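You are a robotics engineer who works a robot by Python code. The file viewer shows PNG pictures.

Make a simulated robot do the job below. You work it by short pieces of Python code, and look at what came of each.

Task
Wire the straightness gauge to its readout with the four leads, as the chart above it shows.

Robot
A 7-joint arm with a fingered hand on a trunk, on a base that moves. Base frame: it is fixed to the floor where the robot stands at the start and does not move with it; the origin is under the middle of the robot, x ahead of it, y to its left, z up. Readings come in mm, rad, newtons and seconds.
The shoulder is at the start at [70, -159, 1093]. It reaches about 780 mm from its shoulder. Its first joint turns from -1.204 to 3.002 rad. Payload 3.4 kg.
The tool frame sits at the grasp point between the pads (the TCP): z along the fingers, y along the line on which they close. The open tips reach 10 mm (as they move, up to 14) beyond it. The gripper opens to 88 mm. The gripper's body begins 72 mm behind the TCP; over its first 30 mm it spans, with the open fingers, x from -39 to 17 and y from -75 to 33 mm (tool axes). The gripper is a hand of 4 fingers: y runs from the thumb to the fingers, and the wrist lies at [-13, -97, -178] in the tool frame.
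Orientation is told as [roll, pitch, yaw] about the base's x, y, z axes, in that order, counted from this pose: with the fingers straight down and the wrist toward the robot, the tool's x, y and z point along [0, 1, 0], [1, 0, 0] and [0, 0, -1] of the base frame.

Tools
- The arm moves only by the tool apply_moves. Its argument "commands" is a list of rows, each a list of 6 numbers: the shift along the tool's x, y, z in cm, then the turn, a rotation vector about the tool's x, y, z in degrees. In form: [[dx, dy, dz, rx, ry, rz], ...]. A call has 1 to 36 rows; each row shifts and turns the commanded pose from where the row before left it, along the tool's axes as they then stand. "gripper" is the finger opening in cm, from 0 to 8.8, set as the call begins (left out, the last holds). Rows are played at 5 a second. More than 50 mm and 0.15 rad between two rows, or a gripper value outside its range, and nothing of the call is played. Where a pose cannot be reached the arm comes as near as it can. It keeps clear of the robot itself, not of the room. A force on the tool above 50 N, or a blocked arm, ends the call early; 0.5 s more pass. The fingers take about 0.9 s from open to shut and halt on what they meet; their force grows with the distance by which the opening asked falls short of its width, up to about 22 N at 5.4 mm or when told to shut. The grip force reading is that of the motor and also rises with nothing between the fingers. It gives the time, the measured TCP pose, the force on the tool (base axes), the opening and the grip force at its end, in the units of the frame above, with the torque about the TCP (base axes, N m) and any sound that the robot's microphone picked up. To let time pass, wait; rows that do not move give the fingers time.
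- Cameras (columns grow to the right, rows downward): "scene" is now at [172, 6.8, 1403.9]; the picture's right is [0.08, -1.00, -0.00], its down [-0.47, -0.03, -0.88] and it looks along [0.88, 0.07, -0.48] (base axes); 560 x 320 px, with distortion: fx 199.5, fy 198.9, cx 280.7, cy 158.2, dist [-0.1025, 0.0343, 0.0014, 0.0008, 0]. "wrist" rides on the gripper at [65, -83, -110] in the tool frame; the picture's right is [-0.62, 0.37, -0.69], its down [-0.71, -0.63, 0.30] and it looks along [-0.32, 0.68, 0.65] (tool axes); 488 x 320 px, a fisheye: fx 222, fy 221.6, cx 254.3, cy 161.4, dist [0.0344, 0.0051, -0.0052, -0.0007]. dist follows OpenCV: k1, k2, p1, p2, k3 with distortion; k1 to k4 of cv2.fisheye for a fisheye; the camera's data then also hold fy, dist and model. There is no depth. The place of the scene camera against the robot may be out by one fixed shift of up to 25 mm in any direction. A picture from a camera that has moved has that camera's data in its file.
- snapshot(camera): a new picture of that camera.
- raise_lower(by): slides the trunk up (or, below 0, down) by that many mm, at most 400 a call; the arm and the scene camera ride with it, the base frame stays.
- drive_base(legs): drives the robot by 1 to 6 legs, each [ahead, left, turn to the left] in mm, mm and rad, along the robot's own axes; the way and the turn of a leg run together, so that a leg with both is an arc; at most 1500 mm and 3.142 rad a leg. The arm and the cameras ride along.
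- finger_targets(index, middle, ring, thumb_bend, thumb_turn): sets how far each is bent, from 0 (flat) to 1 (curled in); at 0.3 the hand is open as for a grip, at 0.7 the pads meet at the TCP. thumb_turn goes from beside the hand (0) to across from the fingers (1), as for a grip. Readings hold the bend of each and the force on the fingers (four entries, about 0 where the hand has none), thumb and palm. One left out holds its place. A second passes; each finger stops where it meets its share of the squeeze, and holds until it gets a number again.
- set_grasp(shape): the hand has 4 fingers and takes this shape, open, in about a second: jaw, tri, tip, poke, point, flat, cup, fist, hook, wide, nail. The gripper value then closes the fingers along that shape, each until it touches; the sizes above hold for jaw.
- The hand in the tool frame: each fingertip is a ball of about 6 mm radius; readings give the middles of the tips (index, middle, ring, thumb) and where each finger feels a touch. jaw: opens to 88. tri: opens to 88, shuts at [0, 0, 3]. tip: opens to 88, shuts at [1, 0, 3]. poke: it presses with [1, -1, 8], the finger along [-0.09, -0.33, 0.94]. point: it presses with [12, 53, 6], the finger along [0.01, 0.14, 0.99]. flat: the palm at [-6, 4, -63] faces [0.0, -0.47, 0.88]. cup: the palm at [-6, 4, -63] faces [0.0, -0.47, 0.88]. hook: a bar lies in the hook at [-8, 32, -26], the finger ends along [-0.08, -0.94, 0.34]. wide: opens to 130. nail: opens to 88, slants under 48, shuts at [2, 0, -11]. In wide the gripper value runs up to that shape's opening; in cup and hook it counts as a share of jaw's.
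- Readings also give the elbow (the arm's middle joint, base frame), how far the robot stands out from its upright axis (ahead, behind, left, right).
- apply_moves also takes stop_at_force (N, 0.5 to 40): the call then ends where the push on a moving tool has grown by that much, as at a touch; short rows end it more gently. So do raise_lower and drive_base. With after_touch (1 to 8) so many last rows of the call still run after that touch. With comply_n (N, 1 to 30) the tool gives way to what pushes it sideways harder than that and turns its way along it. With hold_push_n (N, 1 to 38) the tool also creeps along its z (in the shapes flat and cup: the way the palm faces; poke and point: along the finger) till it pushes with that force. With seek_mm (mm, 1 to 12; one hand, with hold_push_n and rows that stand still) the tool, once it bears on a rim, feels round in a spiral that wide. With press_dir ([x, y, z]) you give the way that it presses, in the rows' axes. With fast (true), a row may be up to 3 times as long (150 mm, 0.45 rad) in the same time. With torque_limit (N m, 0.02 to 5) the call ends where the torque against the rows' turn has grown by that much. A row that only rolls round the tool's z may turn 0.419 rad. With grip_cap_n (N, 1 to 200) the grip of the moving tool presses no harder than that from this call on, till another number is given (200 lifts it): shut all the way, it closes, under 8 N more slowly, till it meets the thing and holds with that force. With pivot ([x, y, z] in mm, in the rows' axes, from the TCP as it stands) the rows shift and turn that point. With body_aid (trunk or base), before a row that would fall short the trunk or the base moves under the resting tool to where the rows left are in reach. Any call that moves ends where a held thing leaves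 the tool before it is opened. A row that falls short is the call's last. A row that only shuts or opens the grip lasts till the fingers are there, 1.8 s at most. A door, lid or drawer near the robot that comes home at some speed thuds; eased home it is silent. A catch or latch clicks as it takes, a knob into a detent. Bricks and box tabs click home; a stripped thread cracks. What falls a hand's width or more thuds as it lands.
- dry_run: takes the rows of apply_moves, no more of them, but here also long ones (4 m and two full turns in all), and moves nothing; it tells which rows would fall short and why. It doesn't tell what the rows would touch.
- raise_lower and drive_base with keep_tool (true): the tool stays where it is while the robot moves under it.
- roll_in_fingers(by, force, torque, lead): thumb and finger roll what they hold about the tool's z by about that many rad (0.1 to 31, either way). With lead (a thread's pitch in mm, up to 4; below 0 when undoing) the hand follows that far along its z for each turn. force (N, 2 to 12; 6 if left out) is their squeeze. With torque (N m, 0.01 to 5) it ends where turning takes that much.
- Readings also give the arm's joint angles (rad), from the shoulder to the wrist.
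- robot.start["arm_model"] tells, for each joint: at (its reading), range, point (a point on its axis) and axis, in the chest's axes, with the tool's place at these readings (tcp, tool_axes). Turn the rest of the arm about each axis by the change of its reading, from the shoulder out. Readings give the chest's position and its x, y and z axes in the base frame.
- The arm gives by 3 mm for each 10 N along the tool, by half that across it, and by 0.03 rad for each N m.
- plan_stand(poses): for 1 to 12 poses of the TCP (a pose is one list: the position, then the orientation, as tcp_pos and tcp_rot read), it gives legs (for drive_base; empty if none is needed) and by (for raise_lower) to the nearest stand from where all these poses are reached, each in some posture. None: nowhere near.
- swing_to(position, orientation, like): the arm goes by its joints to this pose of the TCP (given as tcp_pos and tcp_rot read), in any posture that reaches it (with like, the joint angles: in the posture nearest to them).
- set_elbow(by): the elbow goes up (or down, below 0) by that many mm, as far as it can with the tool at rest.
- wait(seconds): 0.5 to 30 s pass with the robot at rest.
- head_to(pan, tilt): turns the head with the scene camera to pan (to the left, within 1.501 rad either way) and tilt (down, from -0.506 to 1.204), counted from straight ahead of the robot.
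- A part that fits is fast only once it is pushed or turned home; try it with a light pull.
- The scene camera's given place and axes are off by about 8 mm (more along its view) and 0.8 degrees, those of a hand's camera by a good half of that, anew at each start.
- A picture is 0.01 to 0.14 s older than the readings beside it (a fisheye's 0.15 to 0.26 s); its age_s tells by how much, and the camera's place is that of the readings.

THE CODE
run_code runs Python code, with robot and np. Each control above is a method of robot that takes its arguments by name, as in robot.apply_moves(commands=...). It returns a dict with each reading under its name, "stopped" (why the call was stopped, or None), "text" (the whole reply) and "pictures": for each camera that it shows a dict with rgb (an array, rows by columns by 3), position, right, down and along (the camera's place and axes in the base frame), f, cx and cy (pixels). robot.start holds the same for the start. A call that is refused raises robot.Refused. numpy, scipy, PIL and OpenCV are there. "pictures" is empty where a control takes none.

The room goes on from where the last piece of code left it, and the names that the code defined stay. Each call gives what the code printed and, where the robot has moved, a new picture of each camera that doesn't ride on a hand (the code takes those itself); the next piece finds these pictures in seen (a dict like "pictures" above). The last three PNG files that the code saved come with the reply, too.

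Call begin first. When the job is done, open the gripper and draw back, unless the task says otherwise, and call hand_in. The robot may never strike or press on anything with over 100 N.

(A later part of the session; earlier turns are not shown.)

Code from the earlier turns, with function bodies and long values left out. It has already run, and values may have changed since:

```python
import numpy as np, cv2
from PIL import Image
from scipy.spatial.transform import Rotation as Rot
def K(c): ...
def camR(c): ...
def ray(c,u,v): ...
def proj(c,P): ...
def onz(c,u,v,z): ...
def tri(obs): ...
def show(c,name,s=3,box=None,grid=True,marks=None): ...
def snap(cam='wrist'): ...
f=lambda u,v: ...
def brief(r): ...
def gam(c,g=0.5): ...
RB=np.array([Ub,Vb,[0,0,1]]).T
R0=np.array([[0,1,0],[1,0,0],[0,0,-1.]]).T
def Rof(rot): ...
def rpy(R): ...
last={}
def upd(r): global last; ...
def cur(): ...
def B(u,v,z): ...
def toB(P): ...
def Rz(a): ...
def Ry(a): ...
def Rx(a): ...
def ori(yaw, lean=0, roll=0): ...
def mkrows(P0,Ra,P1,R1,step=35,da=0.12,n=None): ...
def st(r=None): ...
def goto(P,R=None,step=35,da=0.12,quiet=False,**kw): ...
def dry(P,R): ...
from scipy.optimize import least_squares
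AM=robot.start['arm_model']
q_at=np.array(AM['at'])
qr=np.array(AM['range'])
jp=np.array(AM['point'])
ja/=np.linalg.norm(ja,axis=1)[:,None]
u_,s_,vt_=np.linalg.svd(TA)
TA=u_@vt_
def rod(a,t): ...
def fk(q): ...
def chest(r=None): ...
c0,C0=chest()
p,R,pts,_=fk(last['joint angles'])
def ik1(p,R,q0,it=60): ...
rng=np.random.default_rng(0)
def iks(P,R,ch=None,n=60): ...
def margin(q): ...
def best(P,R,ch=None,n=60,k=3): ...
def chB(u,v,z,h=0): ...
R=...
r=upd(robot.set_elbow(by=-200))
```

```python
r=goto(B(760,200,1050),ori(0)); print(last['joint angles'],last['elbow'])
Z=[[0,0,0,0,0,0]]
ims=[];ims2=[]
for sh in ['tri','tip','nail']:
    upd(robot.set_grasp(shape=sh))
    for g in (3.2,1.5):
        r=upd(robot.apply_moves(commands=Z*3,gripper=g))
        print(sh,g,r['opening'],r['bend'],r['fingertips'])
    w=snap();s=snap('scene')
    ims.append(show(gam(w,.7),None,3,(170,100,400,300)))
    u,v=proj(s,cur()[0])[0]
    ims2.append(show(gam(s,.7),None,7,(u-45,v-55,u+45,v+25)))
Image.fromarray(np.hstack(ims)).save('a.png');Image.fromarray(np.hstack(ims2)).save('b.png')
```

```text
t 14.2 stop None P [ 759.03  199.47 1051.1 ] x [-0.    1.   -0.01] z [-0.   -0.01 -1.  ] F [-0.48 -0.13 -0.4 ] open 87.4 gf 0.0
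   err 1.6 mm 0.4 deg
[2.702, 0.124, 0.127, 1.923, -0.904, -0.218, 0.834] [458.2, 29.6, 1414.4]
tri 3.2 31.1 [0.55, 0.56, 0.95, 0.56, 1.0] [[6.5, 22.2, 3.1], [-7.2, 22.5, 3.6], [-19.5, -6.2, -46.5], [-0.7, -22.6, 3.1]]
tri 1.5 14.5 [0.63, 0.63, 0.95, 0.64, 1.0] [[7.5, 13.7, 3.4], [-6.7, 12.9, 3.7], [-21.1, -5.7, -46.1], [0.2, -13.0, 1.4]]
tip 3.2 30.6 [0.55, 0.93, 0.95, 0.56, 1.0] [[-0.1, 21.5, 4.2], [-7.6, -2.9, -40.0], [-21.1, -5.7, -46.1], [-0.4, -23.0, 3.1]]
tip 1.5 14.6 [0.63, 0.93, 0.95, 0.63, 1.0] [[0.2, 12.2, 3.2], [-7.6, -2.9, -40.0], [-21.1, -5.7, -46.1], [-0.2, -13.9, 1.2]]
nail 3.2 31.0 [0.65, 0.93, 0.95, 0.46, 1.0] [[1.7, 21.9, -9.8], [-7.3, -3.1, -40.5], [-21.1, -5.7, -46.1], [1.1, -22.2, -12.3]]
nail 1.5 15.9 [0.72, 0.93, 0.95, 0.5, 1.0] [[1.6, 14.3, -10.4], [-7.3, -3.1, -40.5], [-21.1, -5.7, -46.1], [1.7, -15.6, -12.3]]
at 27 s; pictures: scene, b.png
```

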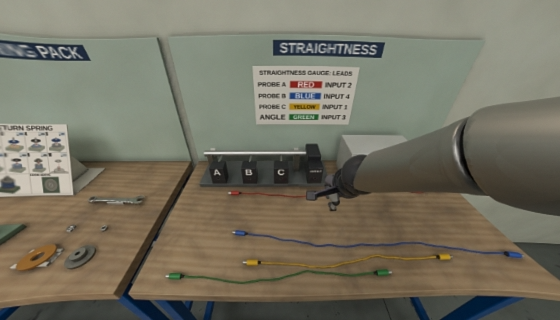

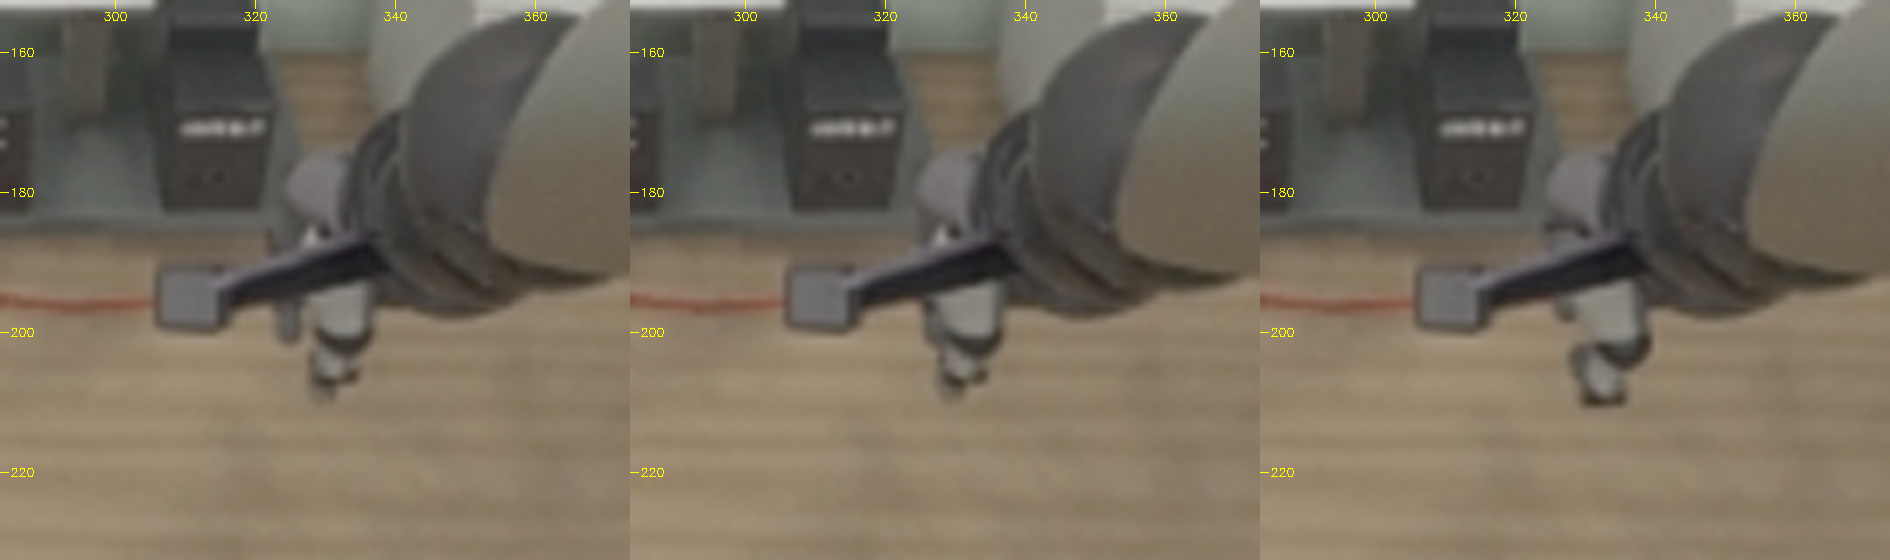

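View /workdir/runs/start0/a.png

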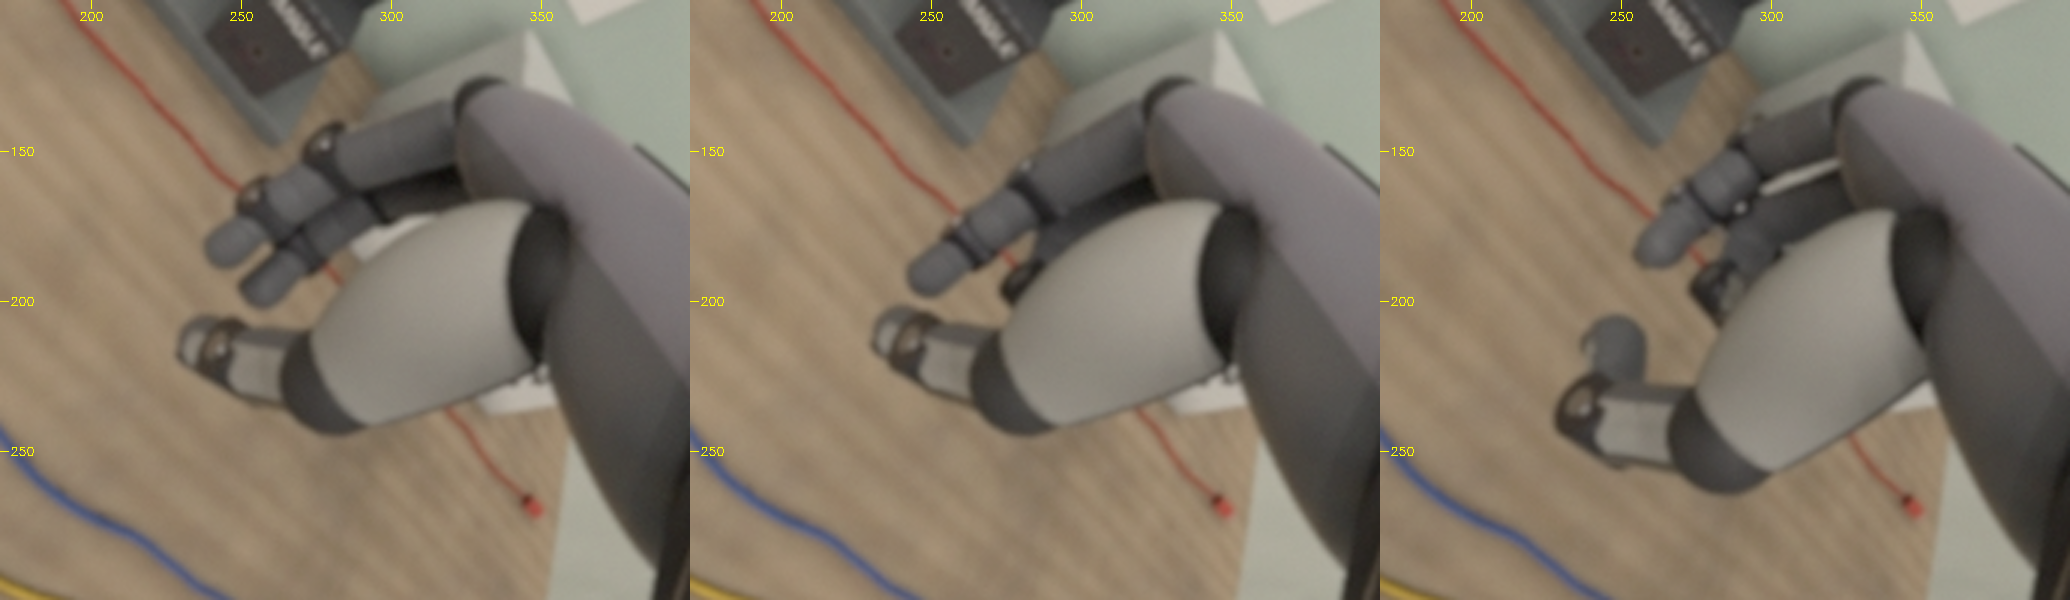

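```python
def base_uv():
    c,C=chest(); b=toB(c); h=np.arctan2((RB.T@C)[1,0],(RB.T@C)[0,0]); return b[0],b[1],h
def drive_to(u,v,h=0,**kw):
    u0,v0,h0=base_uv(); d=Rz(-np.degrees(h0))@np.array([u-u0,v-v0,0])
    legs=[[float(d[0]),float(d[1]),0]]
    if abs(h-h0)>0.02: legs.append([0,0,float(h-h0)])
    r=upd(robot.drive_base(legs=legs,**kw)); print('base',np.round(base_uv(),3),r['stopped'],r['stands out']); return r
upd(robot.set_grasp(shape='tip')); upd(robot.apply_moves(commands=Z*3,gripper=3.0))
drive_to(290,170)
goto(B(870,0,930),ori(0)); print(last['joint angles'])
def down(d,f=3,n=None,**kw):
    P,R=cur(); return upd(robot.apply_moves(commands=mkrows(P,R,P+[0,0,-d],R,step=3),stop_at_force=f,**kw))
r=down(70); print(r['text'])
show(snap(),'a.png')
```

```text
base [288.09 172.62  -0.  ] None [578.0, 233.0, 265.0, 249.0]
t 33.1 stop None P [869.86   1.7  928.8 ] x [-0.01  1.   -0.01] z [-0.   -0.01 -1.  ] F [ 0.23 -0.87  0.3 ] open 29.1 gf 0.2
   err 2.1 mm 0.5 deg
[2.285, 0.005, -0.066, 1.696, -0.878, 0.087, 0.857]
t: 38.2
tcp_pos: [840.1, -222.6, 870.7]
tcp_rot: [0.006, 0.001, -0.261]
wrist_force: [-0.3, -0.6, -0.2]
moment: [0.03, -0.03, -0.02]
opening: 29.4
gripper_force: 0.1
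shape: tip
bend: [0.56, 0.93, 0.95, 0.57, 1.0]
finger forces: [0.2, 0.0, 0.0, 0.0, 0.0, 0.0]
fingertips: [[0.0, 21.2, 3.0], [-7.6, -3.3, -38.6], [-21.1, -5.7, -46.1], [0.6, -21.5, 3.0]]
joint angles: [2.107, -0.096, -0.169, 1.637, -0.745, 0.237, 0.85]
elbow: [601.4, -121.6, 1292.1]
joints allow a turn about the tool's z of: [0.349, -0.175]
trunk travel left (down, up): [-795.0, 45.0]
robot x, y, heading: [325.5, 92.8, -0.256]
stands out: [623.0, 233.0, 265.0, 249.0]
chest position: [323.0, 92.9, 1171.5]
chest axes: [[0.9666, -0.2564, -0.0008], [0.2564, 0.9666, 0.0008], [0.0006, -0.001, 1.0]]
head pan, tilt: [0.002, 0.599]
stopped in row 23: the force on the tool changed by as much as was asked; the commanded pose now lies on the row's line, as far along as the tool got
at 38 s; pictures: scene, a.png
```

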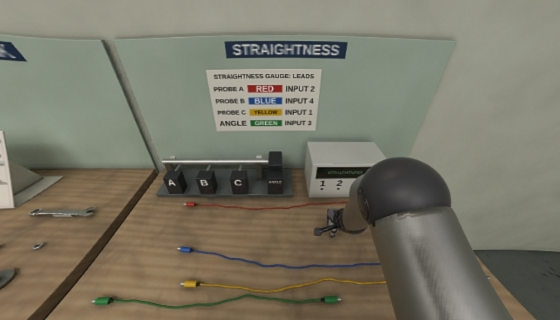

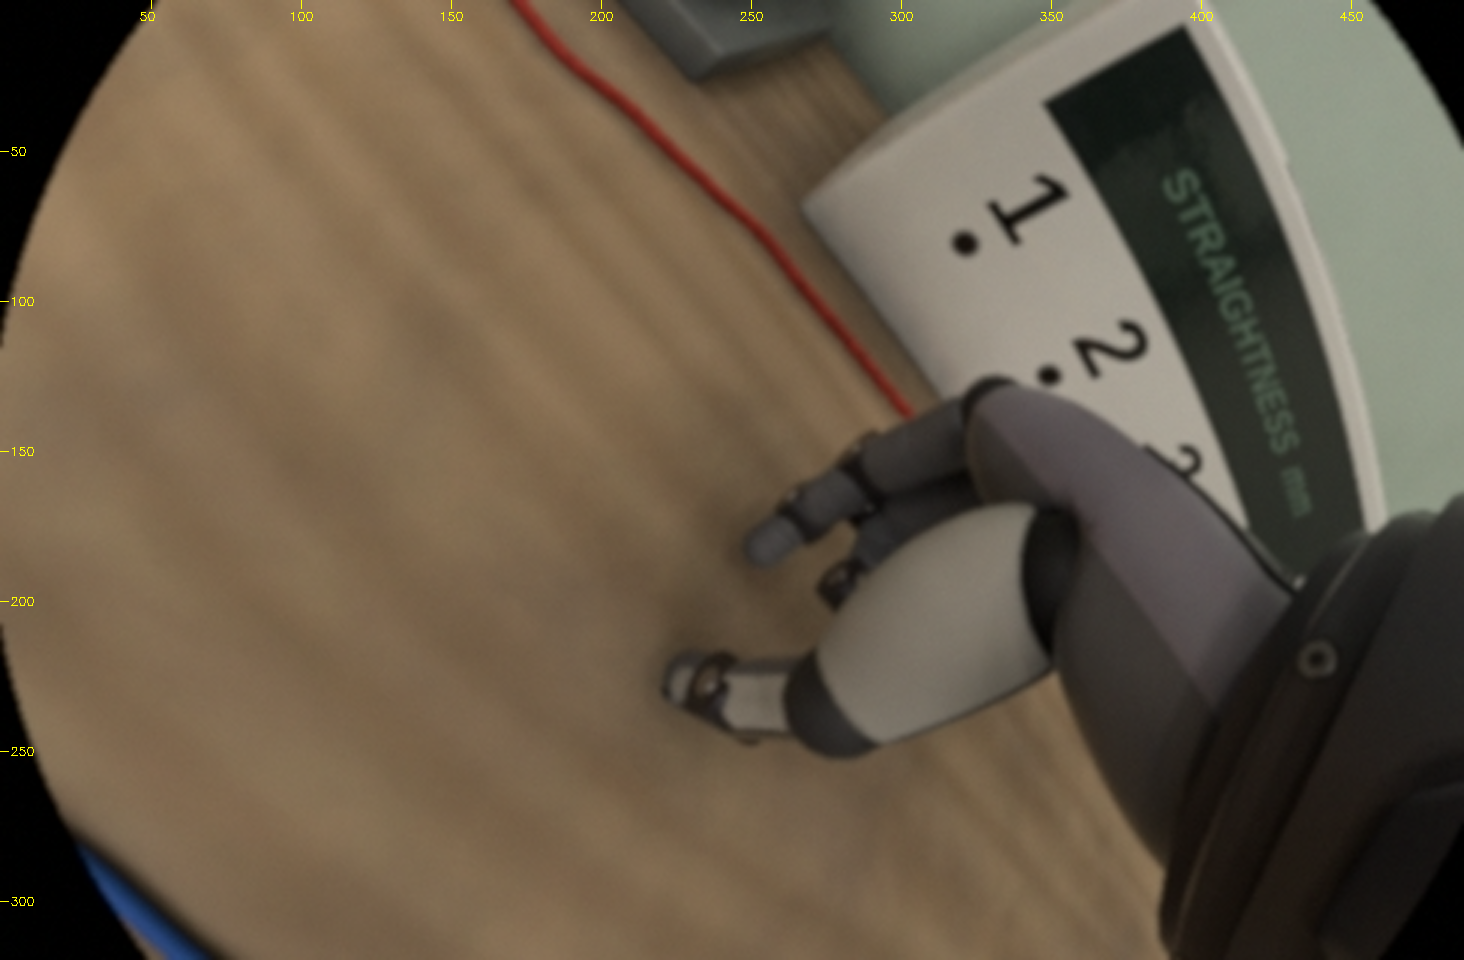

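```python
print(r['stopped'])
CAL=[]
def grab(tag=''):
    upd(robot.wait(seconds=0.5))
    r=robot.snapshot(camera='wrist'); c=dict(r['pictures']['wrist'])
    c['P'],c['R']=cur(); c['tips']=np.array(last['fingertips']); c['tag']=tag
    return c
CAL.append(grab())
print(CAL[0]['R'].T@(CAL[0]['position']-CAL[0]['P']), CAL[0]['R'].T@camR(CAL[0]))
goto(B(870,0,930))
for P,R in [(B(880,-120,930),ori(0)),(B(900,-200,950),ori(10)),(B(880,-100,960),ori(-30,10)),(B(900,0,950),ori(-45,25)),(B(900,0,930),ori(-70,35)),(B(920,30,925),ori(-90,35)),(B(920,-70,925),ori(-90,35))]:
    t=dry(P,R)
    if 'every row' not in t: print(t); continue
    goto(P,R); print(last['joint angles']); CAL.append(grab())
def sheet(L,name,cols=3,s=1.3,g=0.8):
    ims=[show(gam(c,g),None,s) for c in L]
    while len(ims)%cols: ims.append(ims[0]*0)
    Image.fromarray(np.vstack([np.hstack(ims[i:i+cols]) for i in range(0,len(ims),cols)])).save(name)
sheet(CAL,'a.png')
```

```text
stopped in row 23: the force on the tool changed by as much as was asked; the commanded pose now lies on the row's line, as far along as the tool got
[  65.74  -81.98 -110.23] [[-0.62 -0.72 -0.33]
 [ 0.37 -0.63  0.68]
 [-0.69  0.3   0.65]]
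t 39.5 stop None P [871.93  -0.65 930.8 ] x [0. 1. 0.] z [-0.  0. -1.] F [-0.01  0.41 -0.4 ] open 29.4 gf 0.2
   err 2.2 mm 0.1 deg
t 40.8 stop None P [ 880.58 -119.27  926.1 ] x [-0.01  1.   -0.  ] z [-0.   -0.01 -1.  ] F [-0.09 -0.44 -1.2 ] open 29.4 gf 0.1
   err 4.0 mm 0.5 deg
[2.246, 0.576, 0.124, 1.524, -1.087, -0.159, 0.497]
t 42.5 stop None P [ 899.57 -199.07  952.2 ] x [-0.17  0.99  0.  ] z [ 0.  0. -1.] F [-0.09 -0.44  0.5 ] open 29.4 gf 0.1
   err 2.4 mm 0.2 deg
[2.019, 0.948, 0.644, 1.175, -0.901, -0.553, -0.295]
t 45.3 stop None P [879.49 -99.08 961.  ] x [0.49 0.85 0.17] z [ 0.08  0.15 -0.99] F [-0.34 -0.3   0.7 ] open 29.4 gf 0.1
   err 1.5 mm 0.2 deg
[2.347, 0.15, -0.182, 1.656, -0.895, -0.024, 1.244]
t 47.7 stop None P [901.85   0.   948.1 ] x [0.64 0.65 0.42] z [ 0.3   0.3  -0.91] F [-0.42  0.41 -0.2 ] open 29.4 gf 0.0
   err 2.7 mm 0.4 deg
[2.243, -0.298, -0.276, 1.712, -0.461, 0.171, 1.614]
t 50.9 stop None P [898.42  -1.11 930.  ] x [0.77 0.27 0.58] z [ 0.55  0.2  -0.81] F [ 0.21  0.37 -0.1 ] open 29.4 gf 0.0
   err 1.9 mm 0.7 deg
[2.206, -0.044, 0.089, 1.728, 1.11, 0.583, 0.267]
t 52.6 stop None P [919.15  29.29 926.5 ] x [ 0.82 -0.    0.57] z [ 0.57 -0.   -0.82] F [-0.06  0.61 -0.7 ] open 29.4 gf 0.1
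   err 1.9 mm 0.3 deg
[2.056, -0.147, 0.204, 1.391, 1.709, 0.876, -0.033]
t 54.2 stop None P [921.15 -68.85 923.7 ] x [ 0.82 -0.    0.57] z [ 0.57  0.01 -0.82] F [ 0.6   0.47 -0.9 ] open 29.4 gf 0.1
   err 2.1 mm 0.4 deg
[2.086, 0.023, 0.072, 1.473, 1.55, 0.71, -0.007]
at 55 s; pictures: scene, a.png
```

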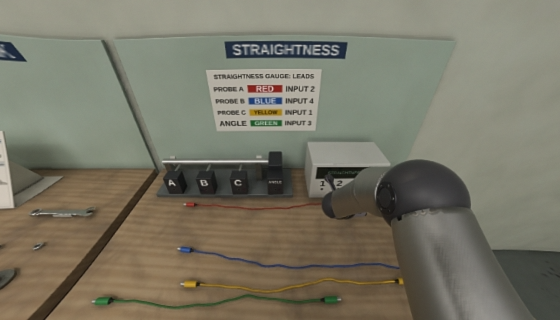

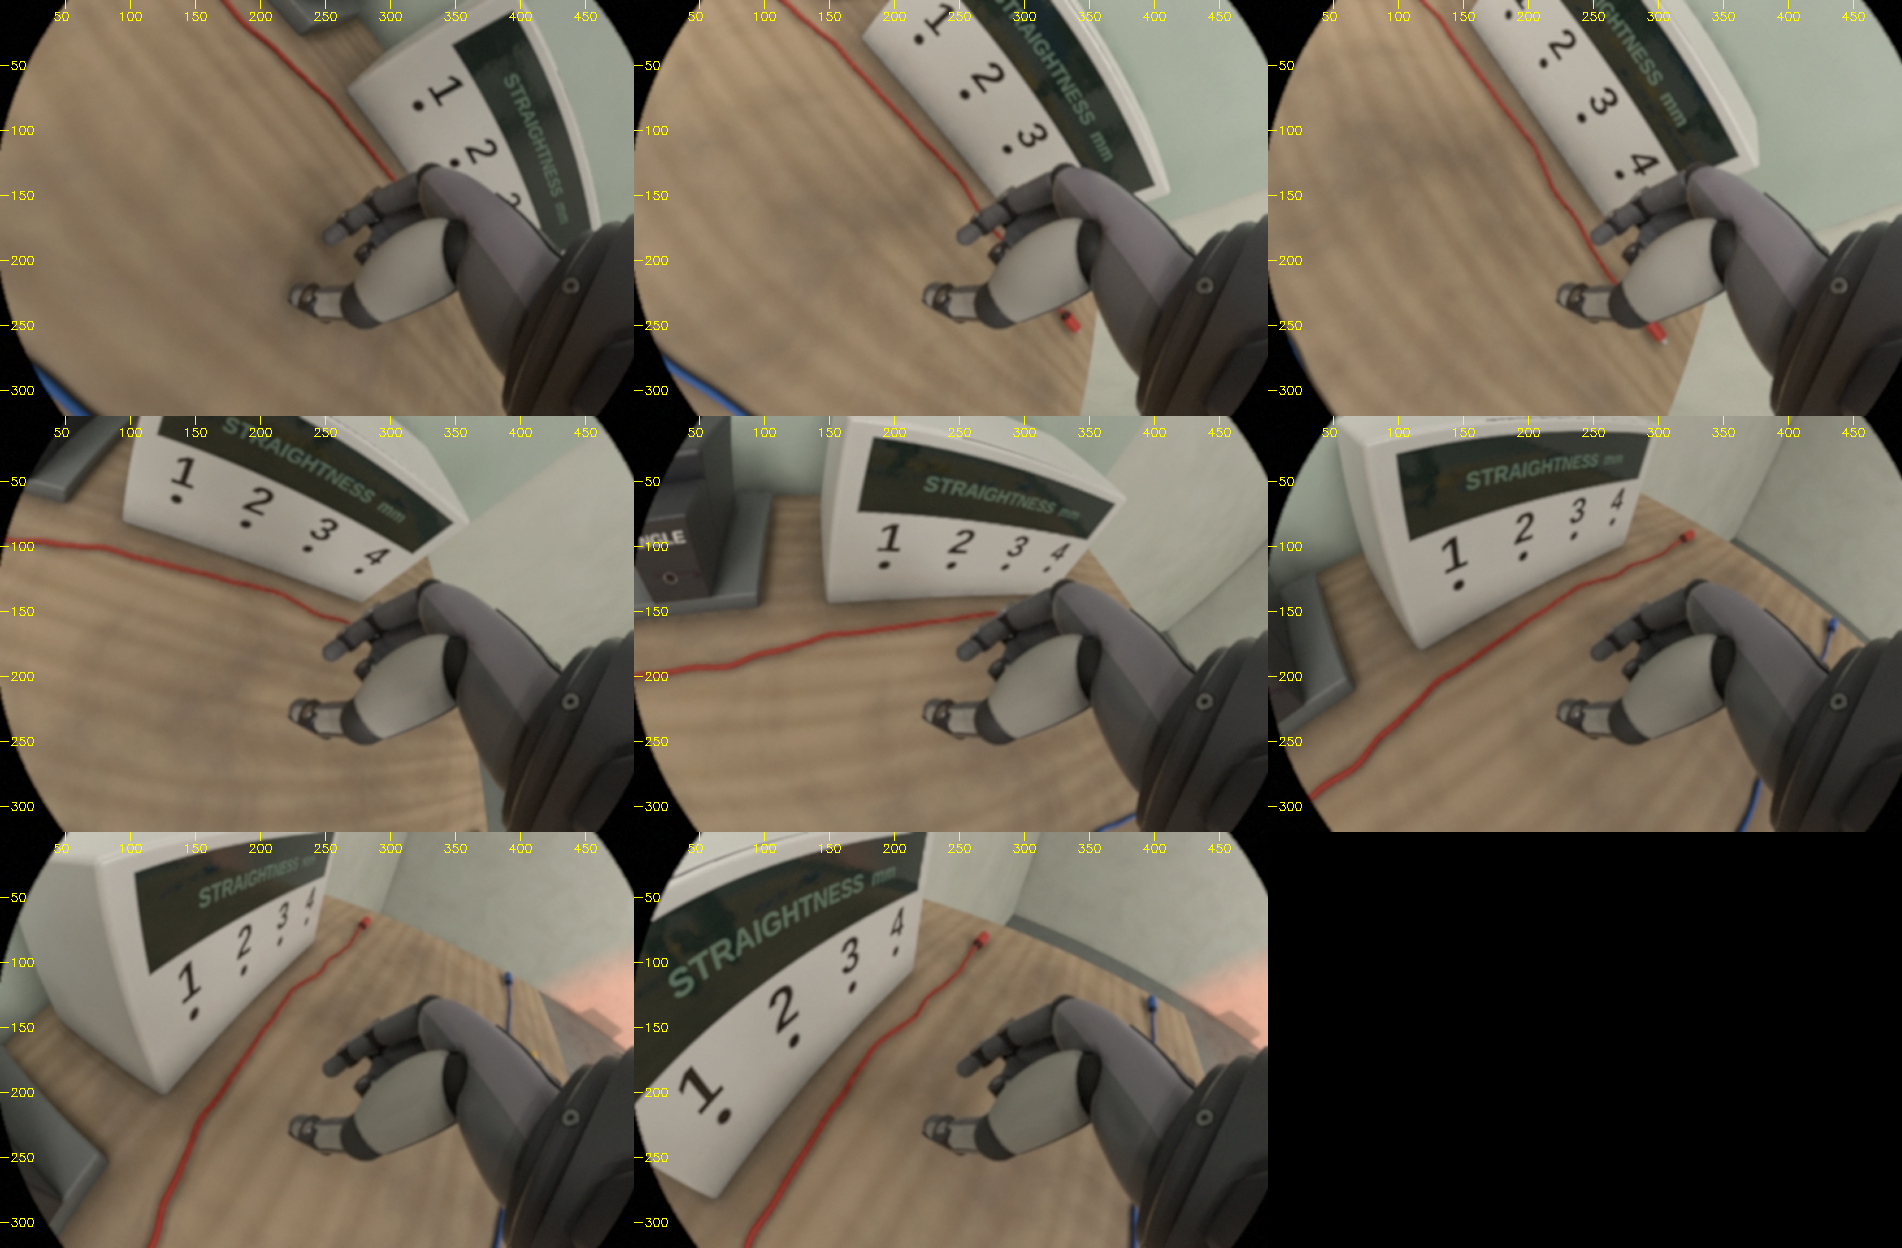

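```python
for c in CAL: print(c['R'].T@(c['position']-c['P']), np.degrees(Rot.from_matrix((c['R'].T@camR(c))@(CAL[0]['R'].T@camR(CAL[0])).T).as_rotvec()))
def dot(c,u,v,r=6,it=3):
    g=c['rgb'].astype(float).mean(2)
    for i in range(it):
        x0,y0=int(round(u)),int(round(v)); 
        yy,xx=np.mgrid[y0-r:y0+r+1,x0-r:x0+r+1]
        if yy.min()<0 or xx.min()<0 or yy.max()>=g.shape[0] or xx.max()>=g.shape[1]: return u,v
        p=g[yy,xx]; m=np.hypot(xx-u,yy-v)<=r
        bg=np.percentile(p[m],80); w=np.clip(bg-p-0.25*(bg-p[m].min()),0,None)*m
        u,v=(w*xx).sum()/w.sum(),(w*yy).sum()/w.sum()
    return u,v
raw={0:{1:(418,105),2:(455,162)},1:{1:(919,39),2:(965,94),3:(1007,149)},2:{2:(1543,63),3:(1582,117),4:(1620,174)},3:{1:(177,499),2:(246,524),3:(308,549),4:(359,571)},4:{1:(884,565),2:(951,565),3:(1005,567),4:(1047,569)},5:{1:(1459,584),2:(1523,555),3:(1574,536),4:(1612,523)},6:{1:(194,1014),2:(243,970),3:(280,941),4:(306,921)},7:{1:(724,1116),2:(794,1041),3:(852,987),4:(895,952)}}
OBS=[]
for i,d in raw.items():
    for k,(X,Y) in d.items():
        u=(X-634*(i%3)+.5)/1.3-.5; v=(Y-416*(i//3)+.5)/1.3-.5
        OBS.append((i,k,*dot(CAL[i],u,v,r=6 if k<3 else 5)))
for k in range(1,5):
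    P,e=tri([(CAL[i],u,v) for i,kk,u,v in OBS if kk==k]);print(k,toB(P),e)
```

```text
[  65.74  -81.98 -110.23] [ 0.  0. -0.]
[  67.49  -81.82 -112.86] [ 0.    0.09 -0.06]
[  67.14  -83.35 -111.97] [ 0.04  0.15 -0.02]
[  66.03  -82.7  -111.35] [-0.15  0.15 -0.11]
[  65.65  -83.93 -109.99] [-0.01  0.2  -0.12]
[  65.7   -84.32 -110.24] [ 0.05  0.16 -0.02]
[  67.34  -85.32 -109.49] [0.03 0.15 0.16]
[  66.04  -83.44 -111.59] [ 0.05  0.22 -0.09]
1 [1028.36    7.1   909.64] [[0.2, -0.2], [-0.1, 0.9], [-0.9, 0.7], [0.8, -0.6], [-0.4, -1.2], [-0.2, 0.1], [-0.3, 1.3]]
2 [1028.85  -57.15  910.14] [[0.5, -0.3], [0.0, 0.6], [0.2, 0.5], [-1.1, 0.4], [1.0, -0.4], [-0.2, -1.1], [0.0, 0.2], [-0.7, 1.8]]
3 [1029.65 -121.22  910.47] [[0.2, 0.5], [0.3, 0.2], [-1.0, 0.1], [1.0, -0.3], [-0.0, -1.0], [0.1, 0.1], [-0.7, 1.6]]
4 [1030.98 -185.8   910.17] [[0.4, 0.3], [-0.8, 0.1], [1.0, -0.2], [0.1, -0.9], [-0.0, 0.3], [-0.6, 1.4]]
at 55 s; pictures: none, as the robot has not moved
```

```python
def corr(c,x):
    d=dict(c);Rc=camR(c);u_,s_,vt_=np.linalg.svd(Rc);Rc=u_@vt_
    d['position']=c['position']+Rc@x[:3];Rn=Rc@Rot.from_rotvec(x[3:6]).as_matrix()
    d['right'],d['down'],d['along']=Rn.T
    return d
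def res(x):
    cs=[corr(c,x) for c in CAL];P=x[6:].reshape(-1,3)
    e=[proj(cs[i],P[k-1])[0]-[u,v] for i,k,u,v in OBS]
    return np.r_[np.concatenate(e)/0.3,x[:3]/3,x[3:6]/0.008]
x0=np.r_[np.zeros(6),np.concatenate([B(1029,7-65*k,910) for k in range(4)])]
s=least_squares(res,x0,x_scale=[1]*3+[.005]*3+[1]*12);print(s.x[:3],np.degrees(s.x[3:6]),[toB(p) for p in s.x[6:].reshape(-1,3)])
print((s.fun[:-6]*.3).reshape(-1,2).T); print('sd',np.sqrt(np.diag(np.linalg.inv(s.jac.T@s.jac))))
XC=s.x[:6]
for i in range(4):
    r=upd(robot.apply_moves(commands=[[0,0,0.3,0,0,0],[0,0,-0.3,0,0,0]])); c=grab()
    c0,C0=chest();p,R,_,_=fk(last['joint angles'])
    print(toB(c['position']),toB(c['P']),toB(c0),p,np.degrees(rpy(c['R'])))
```

```text
[-0.62  2.   -2.27] [ 0.4   0.22 -0.45] [array([1027.12,    8.79,  910.03]), array([1028.3 ,  -55.92,  910.7 ]), array([1029.88, -120.63,  910.97]), array([1031.56, -185.69,  911.14])]
[[-0.88 -0.54 -0.09 -0.05 -0.03  0.74  0.76  0.83 -0.76 -0.94 -0.92 -0.74  0.31  0.49  0.46  0.54 -0.22 -0.01 -0.03  0.08  0.65  0.64  0.43  0.23 -0.19 -0.21
  -0.28 -0.22]
 [-0.02 -0.13  0.66  0.42  0.44  0.17  0.    0.01  0.1  -0.01 -0.06 -0.01 -0.43 -0.19  0.01  0.16 -1.32 -1.09 -0.79 -0.62  0.02  0.13  0.25  0.42  0.19  0.52
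   0.56  0.59]]
sd [0.85 0.6  0.84 0.   0.   0.   0.4  0.41 0.9  0.33 0.39 0.87 0.36 0.43 0.88 0.42 0.55 0.91]
[ 912.28   14.96 1052.1 ] [920.09 -68.72 924.3 ] [ 288.51  172.21 1173.  ] [ 631.6  -237.56 -246.22] [  34.84    0.4  -104.97]
[ 912.46   13.87 1052.7 ] [921.68 -70.05 924.8 ] [ 288.51  172.21 1173.  ] [ 631.49 -237.56 -246.91] [  34.84    0.4  -104.97]
[ 912.17   14.21 1052.5 ] [921.38 -69.72 924.5 ] [ 288.51  172.21 1173.  ] [ 630.9  -237.89 -247.16] [  34.84    0.4  -104.97]
[ 912.13   13.58 1052.9 ] [921.32 -70.67 923.6 ] [ 288.51  172.21 1173.  ] [ 632.47 -238.72 -246.49] [  34.84    0.4  -104.97]
at 60 s; pictures: scene
```

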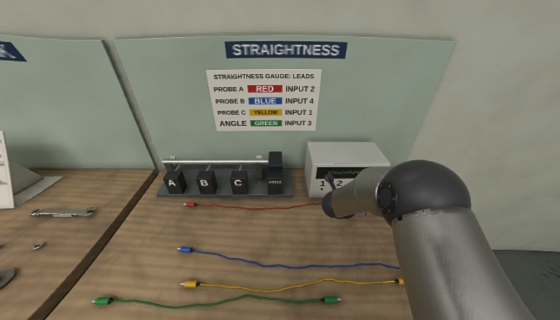

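```python
goto(B(880,-100,960),ori(-45,15),quiet=True)
goto(B(880,-200,960),ori(0,0),quiet=True)
drive_to(290,40)
V=[]
for P,R in [(B(950,-380,920),ori(0)),(B(930,-350,900),ori(-40)),(B(960,-400,900),ori(20))]:
    t=dry(P,R)
    if 'every row' not in t: print(t); continue
    goto(P,R); print(last['joint angles']); V.append(grab())
def crops(L,P,name,hw=45,s=7,g=0.8,marks=None):
    ims=[]
    for c in L:
        cc=corr(c,XC) if c['model']=='fisheye' else c
        u,v=proj(cc,P)[0]; u=int(np.clip(u,hw,c['rgb'].shape[1]-hw));v=int(np.clip(v,hw,c['rgb'].shape[0]-hw))
        ims.append(show(gam(c,g),None,s,(u-hw,v-hw,u+hw,v+hw),marks=None if marks is None else proj(cc,marks)))
        print('crop origin',u-hw,v-hw)
    Image.fromarray(np.hstack(ims)).save(name)
crops(V,B(985,-349,868),'a.png')
```

```text
base [289.57  40.42  -0.  ] None [635.0, 235.0, 262.0, 437.0]
t 66.9 stop None P [ 949.65 -377.91  922.5 ] x [-0.  1.  0.] z [ 0.  0. -1.] F [-0.36 -0.2   0.2 ] open 29.4 gf 0.1
   err 3.3 mm 0.1 deg
[1.726, 0.463, -0.216, 0.513, 0.665, -0.693, -0.857]
t 69.2 stop None P [ 930.41 -351.23  899.6 ] x [0.64 0.77 0.  ] z [ 0.  0. -1.] F [-0.02 -0.32  0.6 ] open 29.4 gf 0.1
   err 1.4 mm 0.1 deg
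[1.806, 0.047, -0.665, 0.998, 0.752, -0.375, 0.017]
would fall short: row 5, 6 (row 5: the arm is stretched; short by 10.0 mm and 0.157 rad; no clear posture reaches the last pose from here; it does with the base 71.0 mm ahead and -71.0 to the left; with body_aid the robot looks for a place from which the rows are in reach)
fingertips at the last pose, as now bent (base frame): [[847.0, -629.0, 896.0], [823.0, -638.0, 938.0], [821.0, -653.0, 945.0], [804.0, -633.0, 896.0]]
crop origin 156 118
crop origin 168 102
at 70 s; pictures: scene, a.png
```

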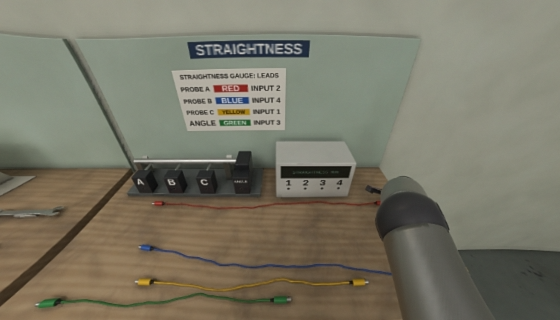

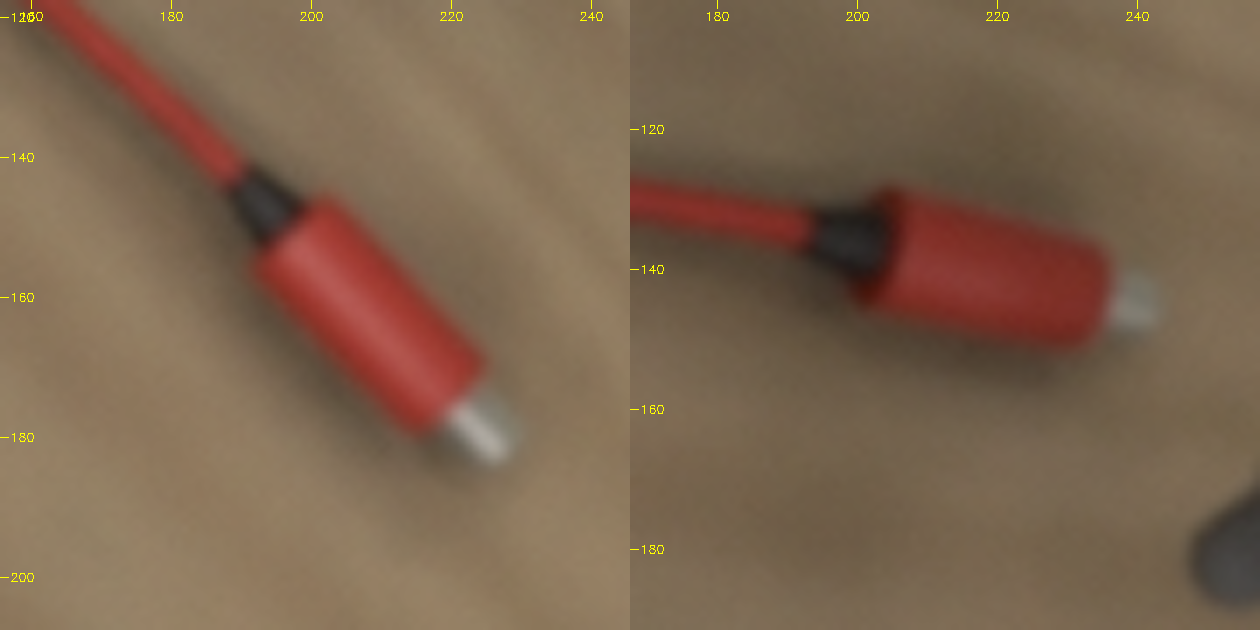

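```python
_rays={}
def raygrid(c):
    if 'w' not in _rays:
        yy,xx=np.mgrid[0:320,0:488]; x=(xx-c['cx'])/c['f'];y=(yy-c['cy'])/c['fy'];td=np.hypot(x,y);t=td.copy();k=c['dist']
        for i in range(20): t=t-(t*(1+k[0]*t**2+k[1]*t**4+k[2]*t**6+k[3]*t**8)-td)/(1+3*k[0]*t**2+5*k[1]*t**4+7*k[2]*t**6+9*k[3]*t**8)
        _rays['w']=np.stack([np.sin(t)*x/td,np.sin(t)*y/td,np.cos(t)],-1)
    return _rays['w']
def cylpts(A,d,L,r,n=24):
    d=d/np.linalg.norm(d);a=np.cross(d,[0.1,0.2,1]);a/=np.linalg.norm(a);b=np.cross(d,a)
    t=np.linspace(0,2*np.pi,n,endpoint=False);ring=r*(np.cos(t)[:,None]*a+np.sin(t)[:,None]*b)
    return np.vstack([A+ring,A+d*L+ring])
from scipy.spatial import ConvexHull
def hull(c,pts):
    p=proj(c,pts);return p[ConvexHull(p).vertices]
def sdist(h,xy):
    e=np.roll(h,-1,0)-h;n=np.stack([e[:,1],-e[:,0]],1);n/=np.linalg.norm(n,axis=1)[:,None]+1e-12
    return (xy@n.T-(h*n).sum(1)).max(1)
PL=dict(L=32.,r=7.5,Lp=10.,rp=4.,Ls=10.,rs=4.)
def outline(c,M,d,pl=None):
    pl=pl or PL
    return [hull(c,cylpts(M-d*pl['L']/2,d,pl['L'],pl['r'])),hull(c,cylpts(M+d*pl['L']/2,d,pl['Lp'],pl['rp'])),hull(c,cylpts(M-d*pl['L']/2,-d,pl['Ls'],pl['rs']))]
def overlay(L,M,d,name,hw=45,s=7,g=0.8,marks=None,ctr=None):
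    ims=[]
    for j,c in enumerate(L):
        cc=corr(c,XC); Mj=M[j] if isinstance(M,list) else M; dj=d[j] if isinstance(d,list) else d
        u,v=proj(cc,Mj if ctr is None else ctr)[0]; u=int(np.clip(u,hw,488-hw));v=int(np.clip(v,hw,320-hw))
        o=show(gam(c,g),None,s,(u-hw,v-hw,u+hw,v+hw),marks=None if marks is None else proj(cc,marks))
        for h in outline(cc,Mj,dj):
            cv2.polylines(o,[((h-[u-hw,v-hw]+.5)*s).round().astype(np.int32)],True,(0,255,255),1)
        ims.append(o)
    o=np.hstack(ims)
    if name: Image.fromarray(o).save(name)
    return o
def colscore(rgb,col):
    R,G,Bb=[rgb[...,i].astype(float) for i in range(3)];S=R+G+Bb+20
    if col=='red': return (R-G)/S
    if col=='blue': return (Bb-R)/S
    if col=='green': return (G-R)/S
    if col=='yellow': return (G-Bb)/S
def softmask(c,col,M,d):
    cc=corr(c,XC);sc=colscore(c['rgb'],col);u,v=proj(cc,M)[0];u=int(u);v=int(v)
    x0,x1,y0,y1=max(u-40,0),min(u+40,488),max(v-40,0),min(v+40,320)
    p=sc[y0:y1,x0:x1];lo=np.median(p);hi=np.percentile(p,97.5)
    yy,xx=np.mgrid[y0:y1,x0:x1]
    return cc,np.clip((p-lo)/(hi-lo),0,1).ravel(),np.stack([xx.ravel(),yy.ravel()],1).astype(float)
def dirv(az,el=0): return RB@np.array([np.cos(el)*np.cos(az),np.cos(el)*np.sin(az),np.sin(el)])
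def fitplug(L,col,M,az,free=False,z=867.5):
    for blur in (3,0.8):
        D=[softmask(c,col,M,None) for c in L]
        def rs(x):
            Lb,rb=(x[4],x[5]) if free else (PL['L'],PL['r'])
            d=dirv(x[3]);out=[]
            for cc,m,xy in D:
                out.append(1/(1+np.exp(np.clip(sdist(hull(cc,cylpts(x[:3]-d*Lb/2,d,Lb,rb)),xy)/blur,-30,30)))-m)
            return np.r_[np.concatenate(out),(x[2]-z)*(0.01 if free else 1.0)]
        x0=np.r_[M,az,PL['L'],PL['r']] if free else np.r_[M,az]
        s=least_squares(rs,x0,diff_step=None,x_scale=[1,1,1,.05,1,1][:len(x0)])
        M=s.x[:3];az=s.x[3]
    print('plug',toB(M),'az',np.degrees(az).round(1),s.x[4:],'cost',round(s.cost,1))
    return M,az
M,az=fitplug(V,'red',B(985,-352,868),-np.pi/2,free=True)
overlay(V,M,dirv(az),'a.png');
```

```text
plug [ 991.52 -353.78  868.51] az -88.3 [29.18  7.62] cost 111.6
at 70 s; pictures: a.png
```

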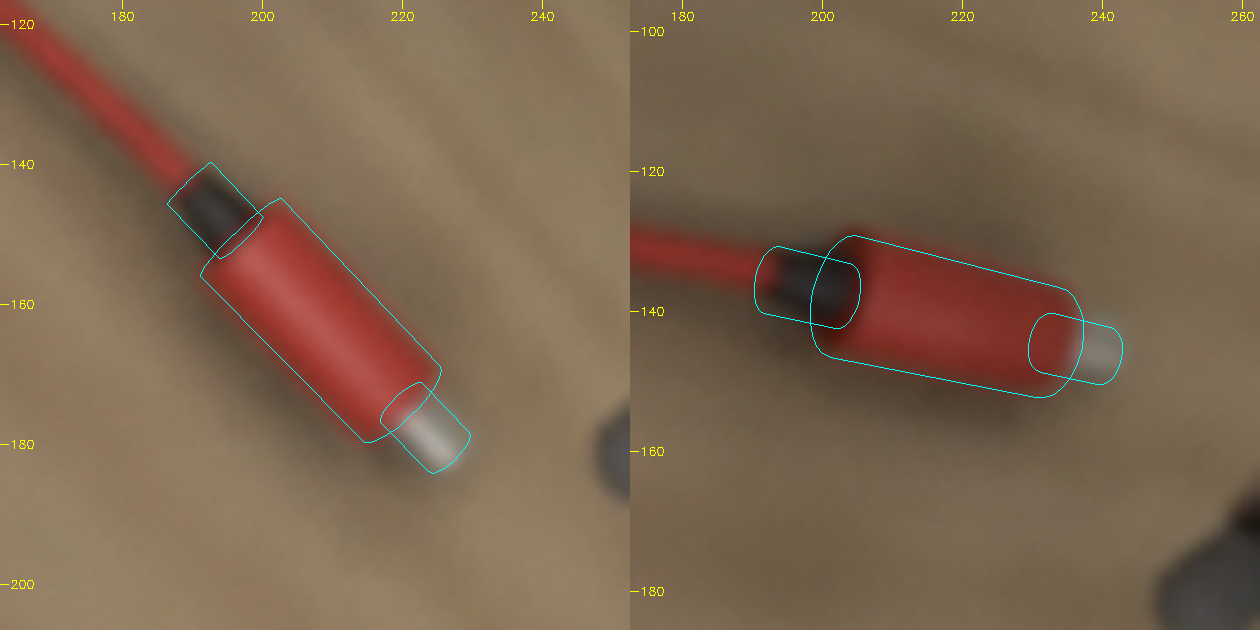

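```python
PL.update(L=30.,Lp=12.)
Mred=M.copy();azr=az
goto(B(930,-350,930),ori(0),quiet=True)
drive_to(300,-40)
R=ori(np.degrees(azr)+90)
def settle(P,R,tol=1.2,n=2,**kw):
    for i in range(n):
        P1,R1=cur()
        if np.linalg.norm(P1-P)<tol and np.linalg.norm(Rot.from_matrix(R1.T@R).as_rotvec())<0.01: break
        goto(P,R,quiet=True,**kw)
goto(Mred+[0,0,40],R)
c=grab();M,az=fitplug([c],'red',Mred,azr,z=868)
overlay([c],M,dirv(az),'a.png',hw=70,s=6,marks=c['P']+c['tips']@c['R'].T);print(c['tips'])
```

```text
base [299.85 -41.26   0.  ] None [683.0, 235.0, 257.0, 460.0]
t 74.5 stop None P [ 991.3  -353.47  909.6 ] x [-0.03  1.   -0.  ] z [-0. -0. -1.] F [ 0.21  0.78 -0.1 ] open 29.4 gf 0.0
   err 1.2 mm 0.2 deg
plug [ 990.84 -352.38  866.74] az -89.4 [] cost 85.4
[[  0.   21.2   3. ]
 [ -7.6  -3.3 -38.6]
 [-21.1  -5.7 -46.1]
 [  0.6 -21.5   3. ]]
at 75 s; pictures: scene, a.png
```

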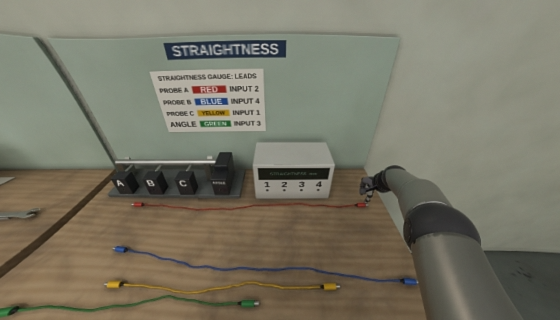

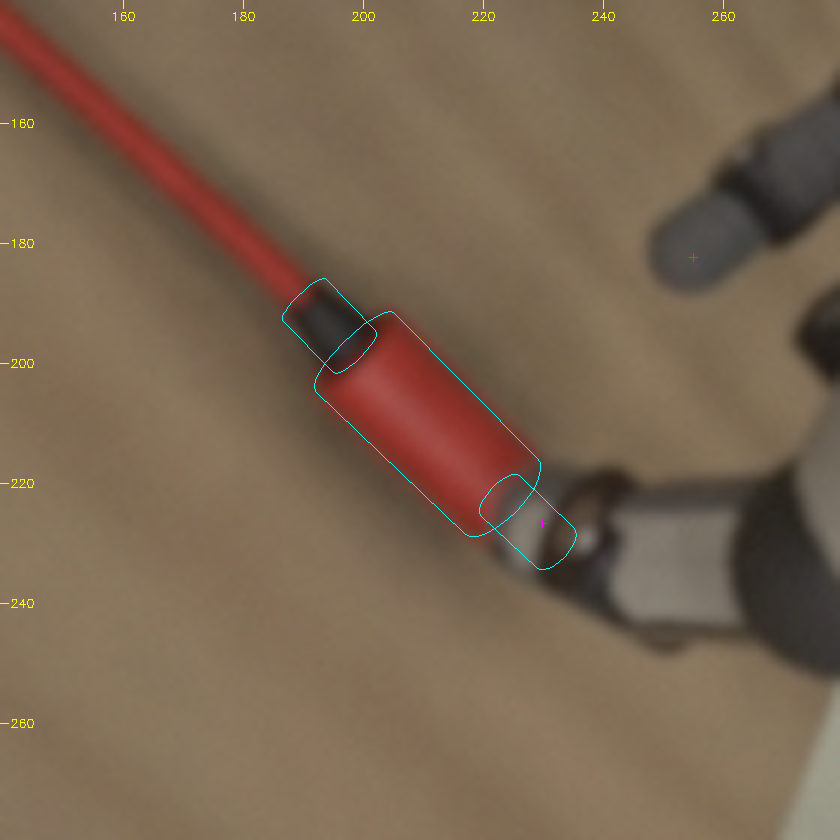

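```python
P=B(991.2,-353,871.3)
goto(P+[0,0,10],R,quiet=True)
goto(P,R,step=3,stop_at_force=3)
r=upd(robot.apply_moves(commands=Z*2,gripper=0.0));print(r['text'])
c1=grab()
goto(P+[0,0,30],R,step=8)
c2=grab();print(last['fingertips'],last['finger forces'])
crops([c1],c1['P'],'a.png',hw=60,s=6);crops([c2],c2['P'],'b.png',hw=60,s=6)
```

```text
t 76.8 stop None P [ 990.71 -351.25  869.9 ] x [-0.03  1.   -0.  ] z [-0. -0. -1.] F [-0.53  0.07  1.2 ] open 29.4 gf 0.1
   err 2.3 mm 0.2 deg
t: 77.8
tcp_pos: [867.6, -592.4, 871.0]
tcp_rot: [-0.003, 0.0, -0.228]
wrist_force: [1.3, -0.4, 3.1]
mean force: [0.77, 0.1, 1.99]
moment: [-0.04, -0.07, 0.01]
opening: 6.9
gripper_force: 14.9
shape: tip
bend: [0.61, 0.93, 0.95, 0.67, 1.0]
finger forces: [4.3, 0.1, 0.1, 0.1, 1.7, 0.1]
fingertips: [[-0.6, 12.9, 4.4], [-7.6, -3.3, -38.6], [-21.1, -5.7, -46.1], [-0.5, -11.9, 3.3]]
touch: [[2.5, 12.9, 7.8], -, -, [0.0, -7.4, 4.1]]
joint angles: [1.66, 0.276, -0.133, 0.592, 0.592, -0.503, -0.723]
elbow: [543.9, -431.5, 1165.8]
joints allow a turn about the tool's z of: [0.873, -0.175]
trunk travel left (down, up): [-793.0, 47.0]
robot x, y, heading: [281.8, -114.2, -0.26]
stands out: [728.0, 235.0, 257.0, 381.0]
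chest position: [279.6, -115.8, 1169.8]
chest axes: [[0.967, -0.2546, -0.0008], [0.2546, 0.967, 0.001], [0.0005, -0.0012, 1.0]]
head pan, tilt: [0.002, 0.599]
t 79.6 stop None P [ 989.81 -352.52  900.2 ] x [-0.03  1.   -0.  ] z [ 0.01 -0.   -1.  ] F [-0.12  0.07 -0.7 ] open 9.1 gf 22.6
   err 1.8 mm 0.4 deg
[[-0.1, 11.2, 2.9], [-7.1, -2.1, -49.3], [-20.1, -4.1, -54.5], [-0.3, -10.4, 2.4]] [21.2, 0.1, 0.0, 0.1, 21.1, 0.0]
crop origin 185 143
crop origin 184 142
at 80 s; pictures: scene, a.png, b.png
```

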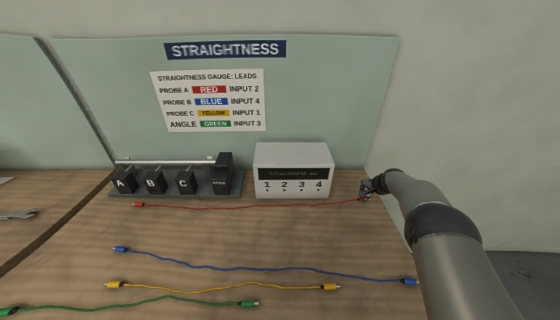

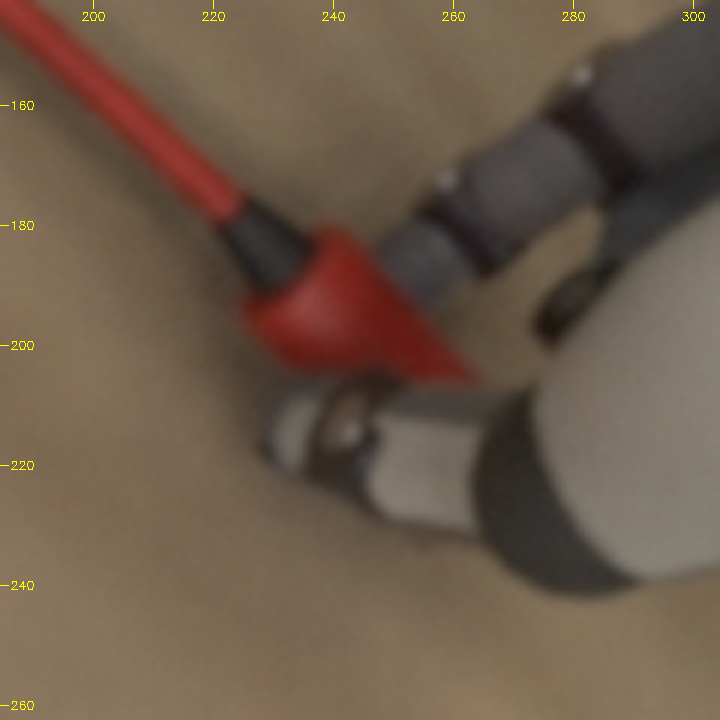

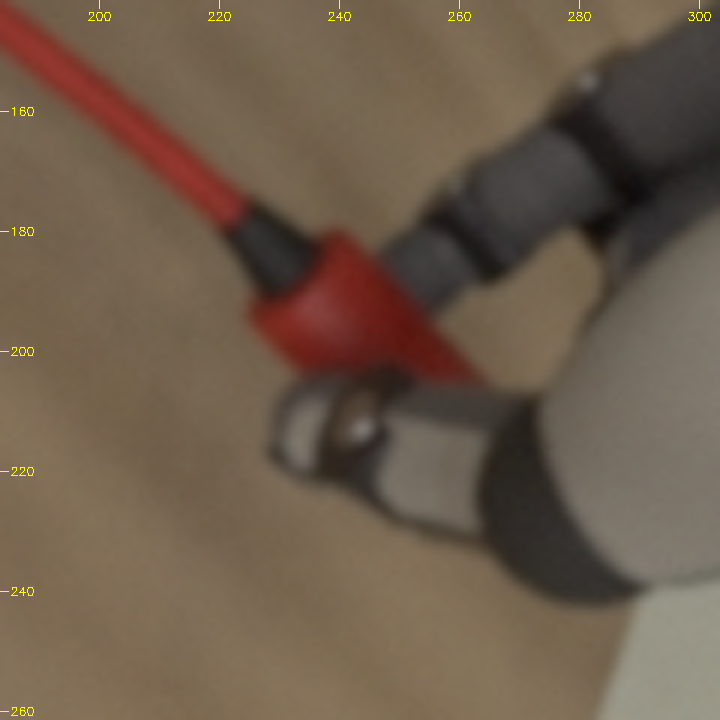

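```python
R=ori(70)
P=B(880,-300,895)
t=dry(P,R);print(t)
if 'every row' in t:
    goto(P,R,step=15,da=0.08);print(last['joint angles'])
    goto(B(880,-300,871.5),R,step=3,stop_at_force=3)
    c1=grab()
    upd(robot.apply_moves(commands=Z*4,gripper=3.0))
    goto(B(880,-300,920),R,step=12)
    c2=grab(); sheet([c1,c2],'a.png',cols=2,s=2)
```

```text
every row is in reach
fingertips at the last pose, as now bent (base frame): [[781.0, -506.0, 894.0], [780.0, -520.0, 947.0], [790.0, -530.0, 952.0], [769.0, -523.0, 895.0]]
t 83.6 stop None P [ 880.75 -300.22  898.6 ] x [-0.94  0.34 -0.  ] z [ 0. -0. -1.] F [0.17 0.15 0.5 ] open 9.1 gf 22.4
   err 3.7 mm 0.2 deg
[1.885, 0.527, 0.202, 0.932, 0.346, -1.018, -1.857]
t 86.7 stop None P [ 880.11 -299.76  870.6 ] x [-0.94  0.34 -0.  ] z [ 0.  0. -1.] F [ 1.15 -0.42  2.3 ] open 9.1 gf 21.9
   err 0.9 mm 0.2 deg
t 91.1 stop None P [ 880.39 -300.83  919.  ] x [-0.94  0.34  0.  ] z [ 0.  0. -1.] F [0.41 0.01 0.3 ] open 29.3 gf 0.0
   err 1.4 mm 0.1 deg
at 92 s; pictures: scene, a.png
```

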